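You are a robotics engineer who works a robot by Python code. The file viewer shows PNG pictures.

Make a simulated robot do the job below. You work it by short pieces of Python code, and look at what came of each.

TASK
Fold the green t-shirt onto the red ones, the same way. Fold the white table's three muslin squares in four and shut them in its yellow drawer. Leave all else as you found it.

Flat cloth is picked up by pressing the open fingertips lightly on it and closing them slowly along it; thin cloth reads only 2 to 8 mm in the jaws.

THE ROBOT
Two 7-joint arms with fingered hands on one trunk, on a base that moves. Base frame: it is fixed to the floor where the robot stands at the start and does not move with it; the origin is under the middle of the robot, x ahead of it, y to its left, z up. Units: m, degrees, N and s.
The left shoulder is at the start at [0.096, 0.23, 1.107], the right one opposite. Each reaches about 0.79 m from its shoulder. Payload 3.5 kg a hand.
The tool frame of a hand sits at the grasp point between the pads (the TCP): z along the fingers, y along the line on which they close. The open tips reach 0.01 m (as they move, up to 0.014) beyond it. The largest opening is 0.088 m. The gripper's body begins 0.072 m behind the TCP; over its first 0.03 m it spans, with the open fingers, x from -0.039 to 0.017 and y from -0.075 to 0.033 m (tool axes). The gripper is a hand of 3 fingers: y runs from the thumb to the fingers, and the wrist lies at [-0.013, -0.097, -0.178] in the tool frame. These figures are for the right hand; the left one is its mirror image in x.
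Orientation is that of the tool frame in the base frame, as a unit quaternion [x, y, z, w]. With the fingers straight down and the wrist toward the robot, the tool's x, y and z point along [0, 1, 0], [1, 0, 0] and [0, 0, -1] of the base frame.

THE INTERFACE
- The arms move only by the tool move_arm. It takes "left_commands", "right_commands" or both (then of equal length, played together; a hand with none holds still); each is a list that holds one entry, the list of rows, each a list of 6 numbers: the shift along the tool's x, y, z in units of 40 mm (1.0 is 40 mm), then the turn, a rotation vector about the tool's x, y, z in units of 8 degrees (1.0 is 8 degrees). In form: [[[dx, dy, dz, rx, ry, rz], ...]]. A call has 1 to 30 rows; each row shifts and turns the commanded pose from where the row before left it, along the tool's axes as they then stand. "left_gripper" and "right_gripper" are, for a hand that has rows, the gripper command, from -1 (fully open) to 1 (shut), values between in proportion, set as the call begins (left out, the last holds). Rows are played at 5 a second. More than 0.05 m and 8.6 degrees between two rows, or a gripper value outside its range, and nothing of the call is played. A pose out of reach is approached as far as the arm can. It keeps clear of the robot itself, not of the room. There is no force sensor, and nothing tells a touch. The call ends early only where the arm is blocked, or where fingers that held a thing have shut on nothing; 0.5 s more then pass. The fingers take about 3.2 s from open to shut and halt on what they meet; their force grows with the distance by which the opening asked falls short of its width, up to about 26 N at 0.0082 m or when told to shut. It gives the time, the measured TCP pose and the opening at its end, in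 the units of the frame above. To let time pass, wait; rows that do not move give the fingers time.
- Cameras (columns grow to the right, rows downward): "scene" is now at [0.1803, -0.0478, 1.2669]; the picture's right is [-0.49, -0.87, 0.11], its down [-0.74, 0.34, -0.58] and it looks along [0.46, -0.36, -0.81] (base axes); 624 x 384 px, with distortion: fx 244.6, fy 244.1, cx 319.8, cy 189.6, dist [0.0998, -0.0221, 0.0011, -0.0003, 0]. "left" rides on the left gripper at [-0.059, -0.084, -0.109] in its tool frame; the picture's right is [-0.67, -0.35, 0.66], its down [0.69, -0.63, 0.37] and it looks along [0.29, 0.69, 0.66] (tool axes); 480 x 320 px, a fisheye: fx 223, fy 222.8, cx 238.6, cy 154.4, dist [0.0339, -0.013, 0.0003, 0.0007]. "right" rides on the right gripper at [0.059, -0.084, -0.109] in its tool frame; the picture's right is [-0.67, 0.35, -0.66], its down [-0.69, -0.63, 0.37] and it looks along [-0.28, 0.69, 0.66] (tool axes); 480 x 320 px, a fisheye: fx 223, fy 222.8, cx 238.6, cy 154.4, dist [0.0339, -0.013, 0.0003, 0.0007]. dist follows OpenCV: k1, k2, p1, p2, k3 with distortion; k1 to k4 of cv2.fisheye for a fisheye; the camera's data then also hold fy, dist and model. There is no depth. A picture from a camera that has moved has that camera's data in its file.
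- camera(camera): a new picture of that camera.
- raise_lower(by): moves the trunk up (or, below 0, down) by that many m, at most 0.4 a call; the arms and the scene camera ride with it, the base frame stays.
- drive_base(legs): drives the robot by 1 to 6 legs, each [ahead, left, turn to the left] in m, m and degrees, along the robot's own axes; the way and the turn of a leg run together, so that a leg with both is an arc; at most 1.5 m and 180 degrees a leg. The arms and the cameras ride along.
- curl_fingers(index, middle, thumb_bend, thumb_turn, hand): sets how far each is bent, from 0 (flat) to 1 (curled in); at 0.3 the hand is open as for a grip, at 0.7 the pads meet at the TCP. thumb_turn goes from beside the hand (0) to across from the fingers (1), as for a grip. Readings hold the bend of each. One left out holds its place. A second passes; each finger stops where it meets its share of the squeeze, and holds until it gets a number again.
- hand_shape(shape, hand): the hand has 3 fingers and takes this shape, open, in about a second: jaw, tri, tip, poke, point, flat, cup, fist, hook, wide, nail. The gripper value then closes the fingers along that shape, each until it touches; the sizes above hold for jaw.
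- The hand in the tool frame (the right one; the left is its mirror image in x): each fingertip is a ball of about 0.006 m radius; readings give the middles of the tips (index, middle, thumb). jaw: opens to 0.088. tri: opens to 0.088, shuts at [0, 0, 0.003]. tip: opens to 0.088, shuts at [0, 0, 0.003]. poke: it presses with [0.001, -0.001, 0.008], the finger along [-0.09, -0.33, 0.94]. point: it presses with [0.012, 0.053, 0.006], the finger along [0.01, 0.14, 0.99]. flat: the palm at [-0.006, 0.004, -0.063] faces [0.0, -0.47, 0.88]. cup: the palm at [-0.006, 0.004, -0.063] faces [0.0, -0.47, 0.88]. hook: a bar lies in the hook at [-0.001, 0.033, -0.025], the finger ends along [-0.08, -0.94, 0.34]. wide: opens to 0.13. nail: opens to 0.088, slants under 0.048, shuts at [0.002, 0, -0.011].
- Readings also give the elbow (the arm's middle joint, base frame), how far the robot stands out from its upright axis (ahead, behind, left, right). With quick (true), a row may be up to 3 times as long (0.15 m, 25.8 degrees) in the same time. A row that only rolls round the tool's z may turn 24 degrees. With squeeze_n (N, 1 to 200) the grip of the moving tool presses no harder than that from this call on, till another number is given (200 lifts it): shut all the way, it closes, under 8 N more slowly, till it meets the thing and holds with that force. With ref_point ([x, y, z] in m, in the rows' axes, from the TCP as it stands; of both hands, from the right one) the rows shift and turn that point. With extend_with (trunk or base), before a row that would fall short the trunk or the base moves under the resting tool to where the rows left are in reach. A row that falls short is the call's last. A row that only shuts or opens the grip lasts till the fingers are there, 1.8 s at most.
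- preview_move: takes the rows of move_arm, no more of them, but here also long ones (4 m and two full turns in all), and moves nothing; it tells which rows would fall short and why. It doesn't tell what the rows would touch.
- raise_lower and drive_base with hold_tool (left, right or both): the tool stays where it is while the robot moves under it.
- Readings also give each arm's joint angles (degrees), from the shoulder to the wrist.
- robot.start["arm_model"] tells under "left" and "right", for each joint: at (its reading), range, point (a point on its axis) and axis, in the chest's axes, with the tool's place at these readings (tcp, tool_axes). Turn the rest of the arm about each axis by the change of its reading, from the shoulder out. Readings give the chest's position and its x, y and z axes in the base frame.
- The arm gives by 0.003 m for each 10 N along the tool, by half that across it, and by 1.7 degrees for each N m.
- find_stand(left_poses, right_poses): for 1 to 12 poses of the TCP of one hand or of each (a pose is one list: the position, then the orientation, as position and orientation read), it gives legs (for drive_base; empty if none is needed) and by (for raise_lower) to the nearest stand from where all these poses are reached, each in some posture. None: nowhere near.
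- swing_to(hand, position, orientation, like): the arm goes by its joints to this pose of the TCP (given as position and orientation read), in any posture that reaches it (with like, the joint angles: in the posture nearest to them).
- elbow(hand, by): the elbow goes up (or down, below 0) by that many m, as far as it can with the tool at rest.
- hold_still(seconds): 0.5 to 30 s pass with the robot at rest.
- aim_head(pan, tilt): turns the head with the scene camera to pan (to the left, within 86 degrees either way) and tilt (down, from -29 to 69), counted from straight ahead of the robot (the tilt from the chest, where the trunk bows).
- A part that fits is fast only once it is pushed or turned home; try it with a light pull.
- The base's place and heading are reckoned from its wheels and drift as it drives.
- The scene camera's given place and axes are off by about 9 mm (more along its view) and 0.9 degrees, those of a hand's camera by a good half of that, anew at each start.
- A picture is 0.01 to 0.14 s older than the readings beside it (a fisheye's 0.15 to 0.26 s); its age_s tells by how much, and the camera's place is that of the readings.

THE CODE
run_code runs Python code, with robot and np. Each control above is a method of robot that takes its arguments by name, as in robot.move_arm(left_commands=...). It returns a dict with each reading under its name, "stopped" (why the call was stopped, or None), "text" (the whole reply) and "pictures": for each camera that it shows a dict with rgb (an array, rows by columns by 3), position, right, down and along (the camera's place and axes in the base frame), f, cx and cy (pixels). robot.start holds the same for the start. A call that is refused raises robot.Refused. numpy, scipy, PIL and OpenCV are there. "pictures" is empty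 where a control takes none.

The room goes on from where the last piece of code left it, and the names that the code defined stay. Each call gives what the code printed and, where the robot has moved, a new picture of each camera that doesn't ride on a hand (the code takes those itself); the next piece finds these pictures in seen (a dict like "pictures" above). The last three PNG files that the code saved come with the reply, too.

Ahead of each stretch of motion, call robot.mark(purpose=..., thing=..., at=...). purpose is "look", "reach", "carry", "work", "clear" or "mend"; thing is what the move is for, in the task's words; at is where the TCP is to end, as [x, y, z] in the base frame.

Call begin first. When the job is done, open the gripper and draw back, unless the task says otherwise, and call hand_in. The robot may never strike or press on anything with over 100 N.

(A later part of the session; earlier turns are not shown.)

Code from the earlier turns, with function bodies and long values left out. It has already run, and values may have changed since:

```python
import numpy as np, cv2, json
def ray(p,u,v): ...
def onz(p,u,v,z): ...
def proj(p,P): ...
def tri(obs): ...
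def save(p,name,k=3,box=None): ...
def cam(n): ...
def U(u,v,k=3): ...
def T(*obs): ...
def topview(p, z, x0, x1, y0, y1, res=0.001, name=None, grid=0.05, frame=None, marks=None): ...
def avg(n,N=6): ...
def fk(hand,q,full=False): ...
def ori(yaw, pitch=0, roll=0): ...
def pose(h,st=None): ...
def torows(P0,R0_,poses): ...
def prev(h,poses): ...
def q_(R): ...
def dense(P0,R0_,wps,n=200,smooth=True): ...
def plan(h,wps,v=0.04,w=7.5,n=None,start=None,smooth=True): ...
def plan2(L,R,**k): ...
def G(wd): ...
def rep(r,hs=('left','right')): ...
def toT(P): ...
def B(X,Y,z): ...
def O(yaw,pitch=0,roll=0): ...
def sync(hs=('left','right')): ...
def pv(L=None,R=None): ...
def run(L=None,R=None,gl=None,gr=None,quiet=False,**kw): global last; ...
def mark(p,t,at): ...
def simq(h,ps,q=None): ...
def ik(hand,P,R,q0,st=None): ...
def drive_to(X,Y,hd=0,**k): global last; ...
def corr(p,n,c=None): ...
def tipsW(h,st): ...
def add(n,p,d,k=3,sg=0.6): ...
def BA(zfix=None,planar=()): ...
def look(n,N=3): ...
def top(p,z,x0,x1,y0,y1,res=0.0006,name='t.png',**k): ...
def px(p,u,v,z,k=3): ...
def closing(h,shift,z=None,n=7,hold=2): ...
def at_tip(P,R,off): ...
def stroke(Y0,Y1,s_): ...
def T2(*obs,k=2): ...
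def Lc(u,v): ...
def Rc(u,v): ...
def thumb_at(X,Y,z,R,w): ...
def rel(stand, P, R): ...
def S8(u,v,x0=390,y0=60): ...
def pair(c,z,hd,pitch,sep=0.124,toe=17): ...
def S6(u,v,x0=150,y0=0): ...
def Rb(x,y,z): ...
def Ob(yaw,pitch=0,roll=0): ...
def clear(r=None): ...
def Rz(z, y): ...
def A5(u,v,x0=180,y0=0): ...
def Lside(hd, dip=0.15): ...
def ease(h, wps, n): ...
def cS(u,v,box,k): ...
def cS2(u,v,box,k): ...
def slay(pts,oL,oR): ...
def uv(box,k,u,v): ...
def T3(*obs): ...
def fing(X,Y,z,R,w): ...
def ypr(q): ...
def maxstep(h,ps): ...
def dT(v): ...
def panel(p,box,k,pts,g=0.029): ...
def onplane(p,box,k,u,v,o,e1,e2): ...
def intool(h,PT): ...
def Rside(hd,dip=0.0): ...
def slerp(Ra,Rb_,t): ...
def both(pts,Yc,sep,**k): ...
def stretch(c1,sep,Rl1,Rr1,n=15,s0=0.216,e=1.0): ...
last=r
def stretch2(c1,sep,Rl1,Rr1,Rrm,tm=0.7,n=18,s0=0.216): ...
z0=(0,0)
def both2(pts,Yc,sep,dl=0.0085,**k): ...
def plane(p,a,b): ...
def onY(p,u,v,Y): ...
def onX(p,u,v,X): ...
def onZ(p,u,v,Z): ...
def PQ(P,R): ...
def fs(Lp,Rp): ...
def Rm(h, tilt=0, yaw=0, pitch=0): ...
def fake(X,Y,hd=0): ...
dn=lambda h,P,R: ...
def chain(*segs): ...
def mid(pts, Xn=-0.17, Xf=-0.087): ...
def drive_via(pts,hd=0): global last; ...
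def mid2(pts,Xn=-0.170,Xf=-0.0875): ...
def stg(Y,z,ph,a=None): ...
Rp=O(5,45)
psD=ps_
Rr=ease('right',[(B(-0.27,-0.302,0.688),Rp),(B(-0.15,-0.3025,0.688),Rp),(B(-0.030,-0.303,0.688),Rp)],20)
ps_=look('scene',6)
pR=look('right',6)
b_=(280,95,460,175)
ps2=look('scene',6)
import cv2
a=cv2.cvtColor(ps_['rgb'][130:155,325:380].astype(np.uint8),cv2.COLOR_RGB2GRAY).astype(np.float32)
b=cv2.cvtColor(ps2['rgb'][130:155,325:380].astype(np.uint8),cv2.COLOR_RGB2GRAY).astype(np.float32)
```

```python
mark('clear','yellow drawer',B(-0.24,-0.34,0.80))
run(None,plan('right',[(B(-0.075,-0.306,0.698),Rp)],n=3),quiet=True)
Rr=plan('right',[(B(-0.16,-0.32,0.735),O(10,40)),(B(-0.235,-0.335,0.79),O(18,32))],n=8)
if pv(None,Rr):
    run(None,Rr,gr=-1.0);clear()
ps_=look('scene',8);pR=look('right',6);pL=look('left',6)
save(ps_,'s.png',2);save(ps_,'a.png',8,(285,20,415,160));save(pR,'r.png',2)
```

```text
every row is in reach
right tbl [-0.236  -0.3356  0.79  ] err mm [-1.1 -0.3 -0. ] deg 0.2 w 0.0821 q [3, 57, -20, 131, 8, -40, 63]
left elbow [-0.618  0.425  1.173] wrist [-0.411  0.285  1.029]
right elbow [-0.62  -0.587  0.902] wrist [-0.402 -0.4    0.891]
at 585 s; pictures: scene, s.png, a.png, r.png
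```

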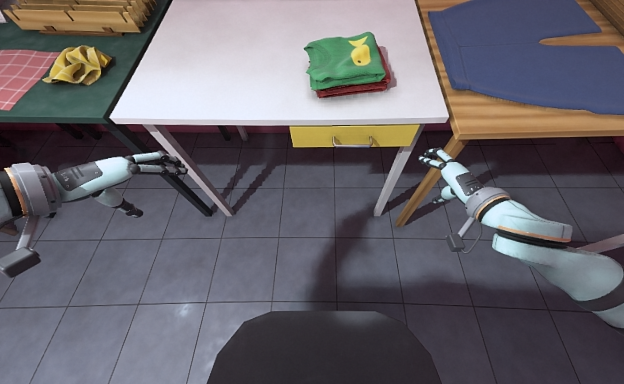

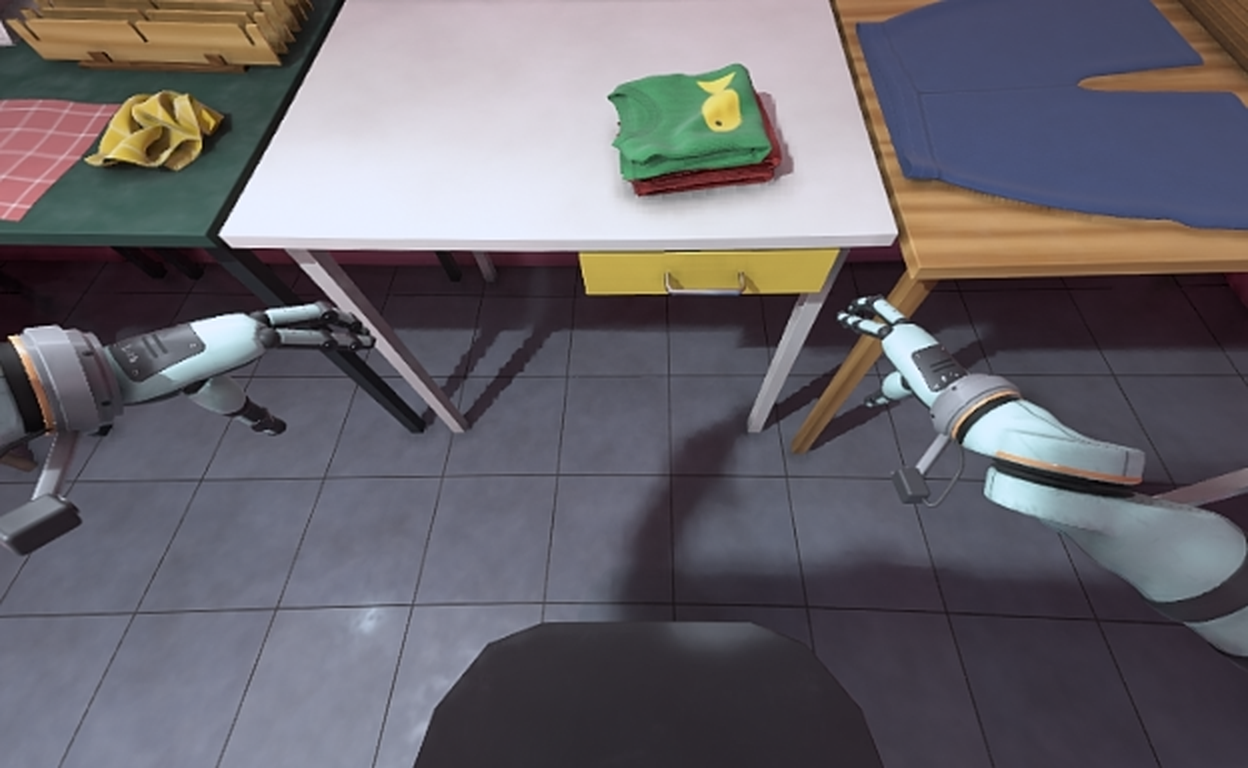

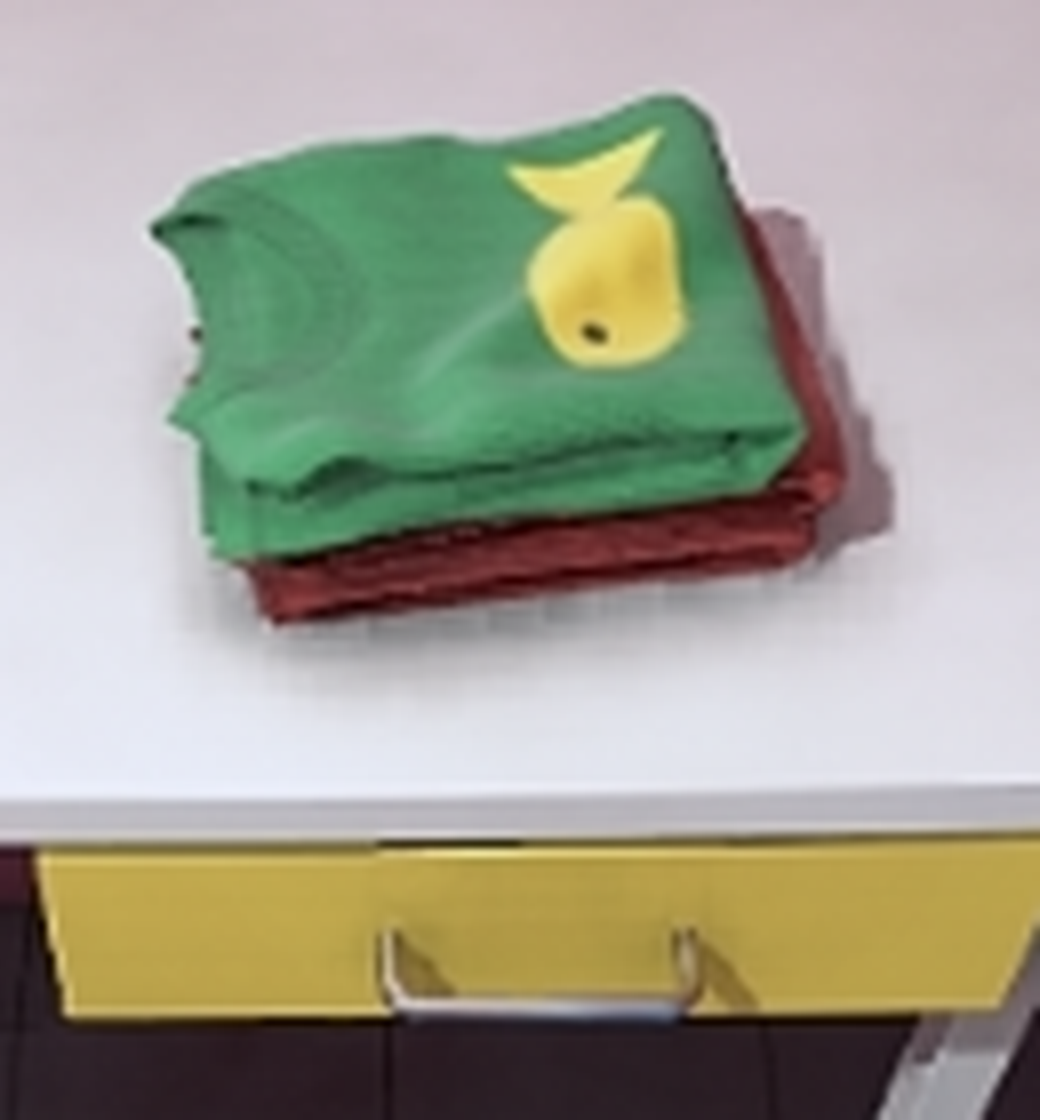

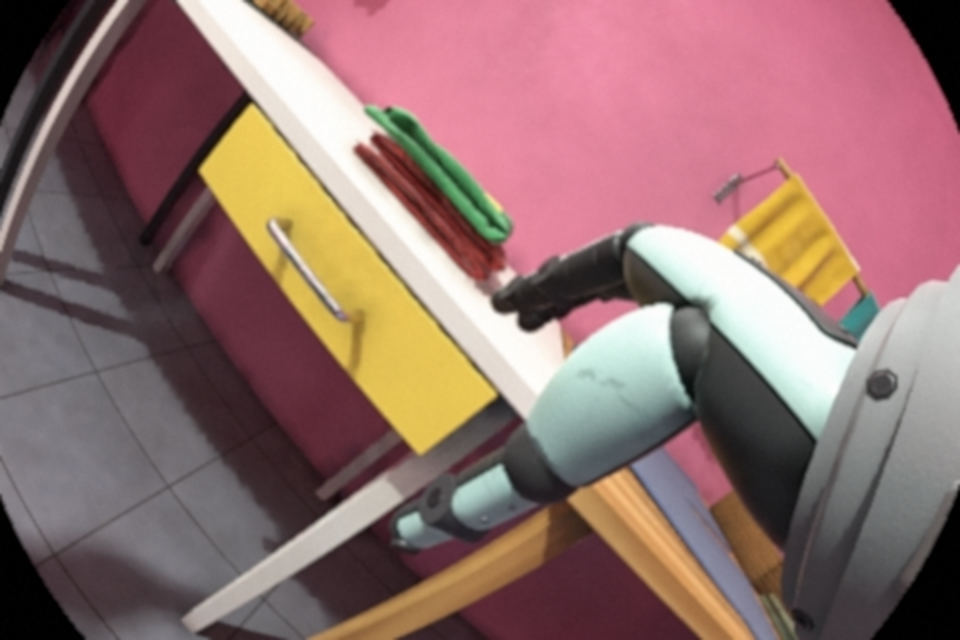

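Request:
hand_in()

```text
Handed in.
```

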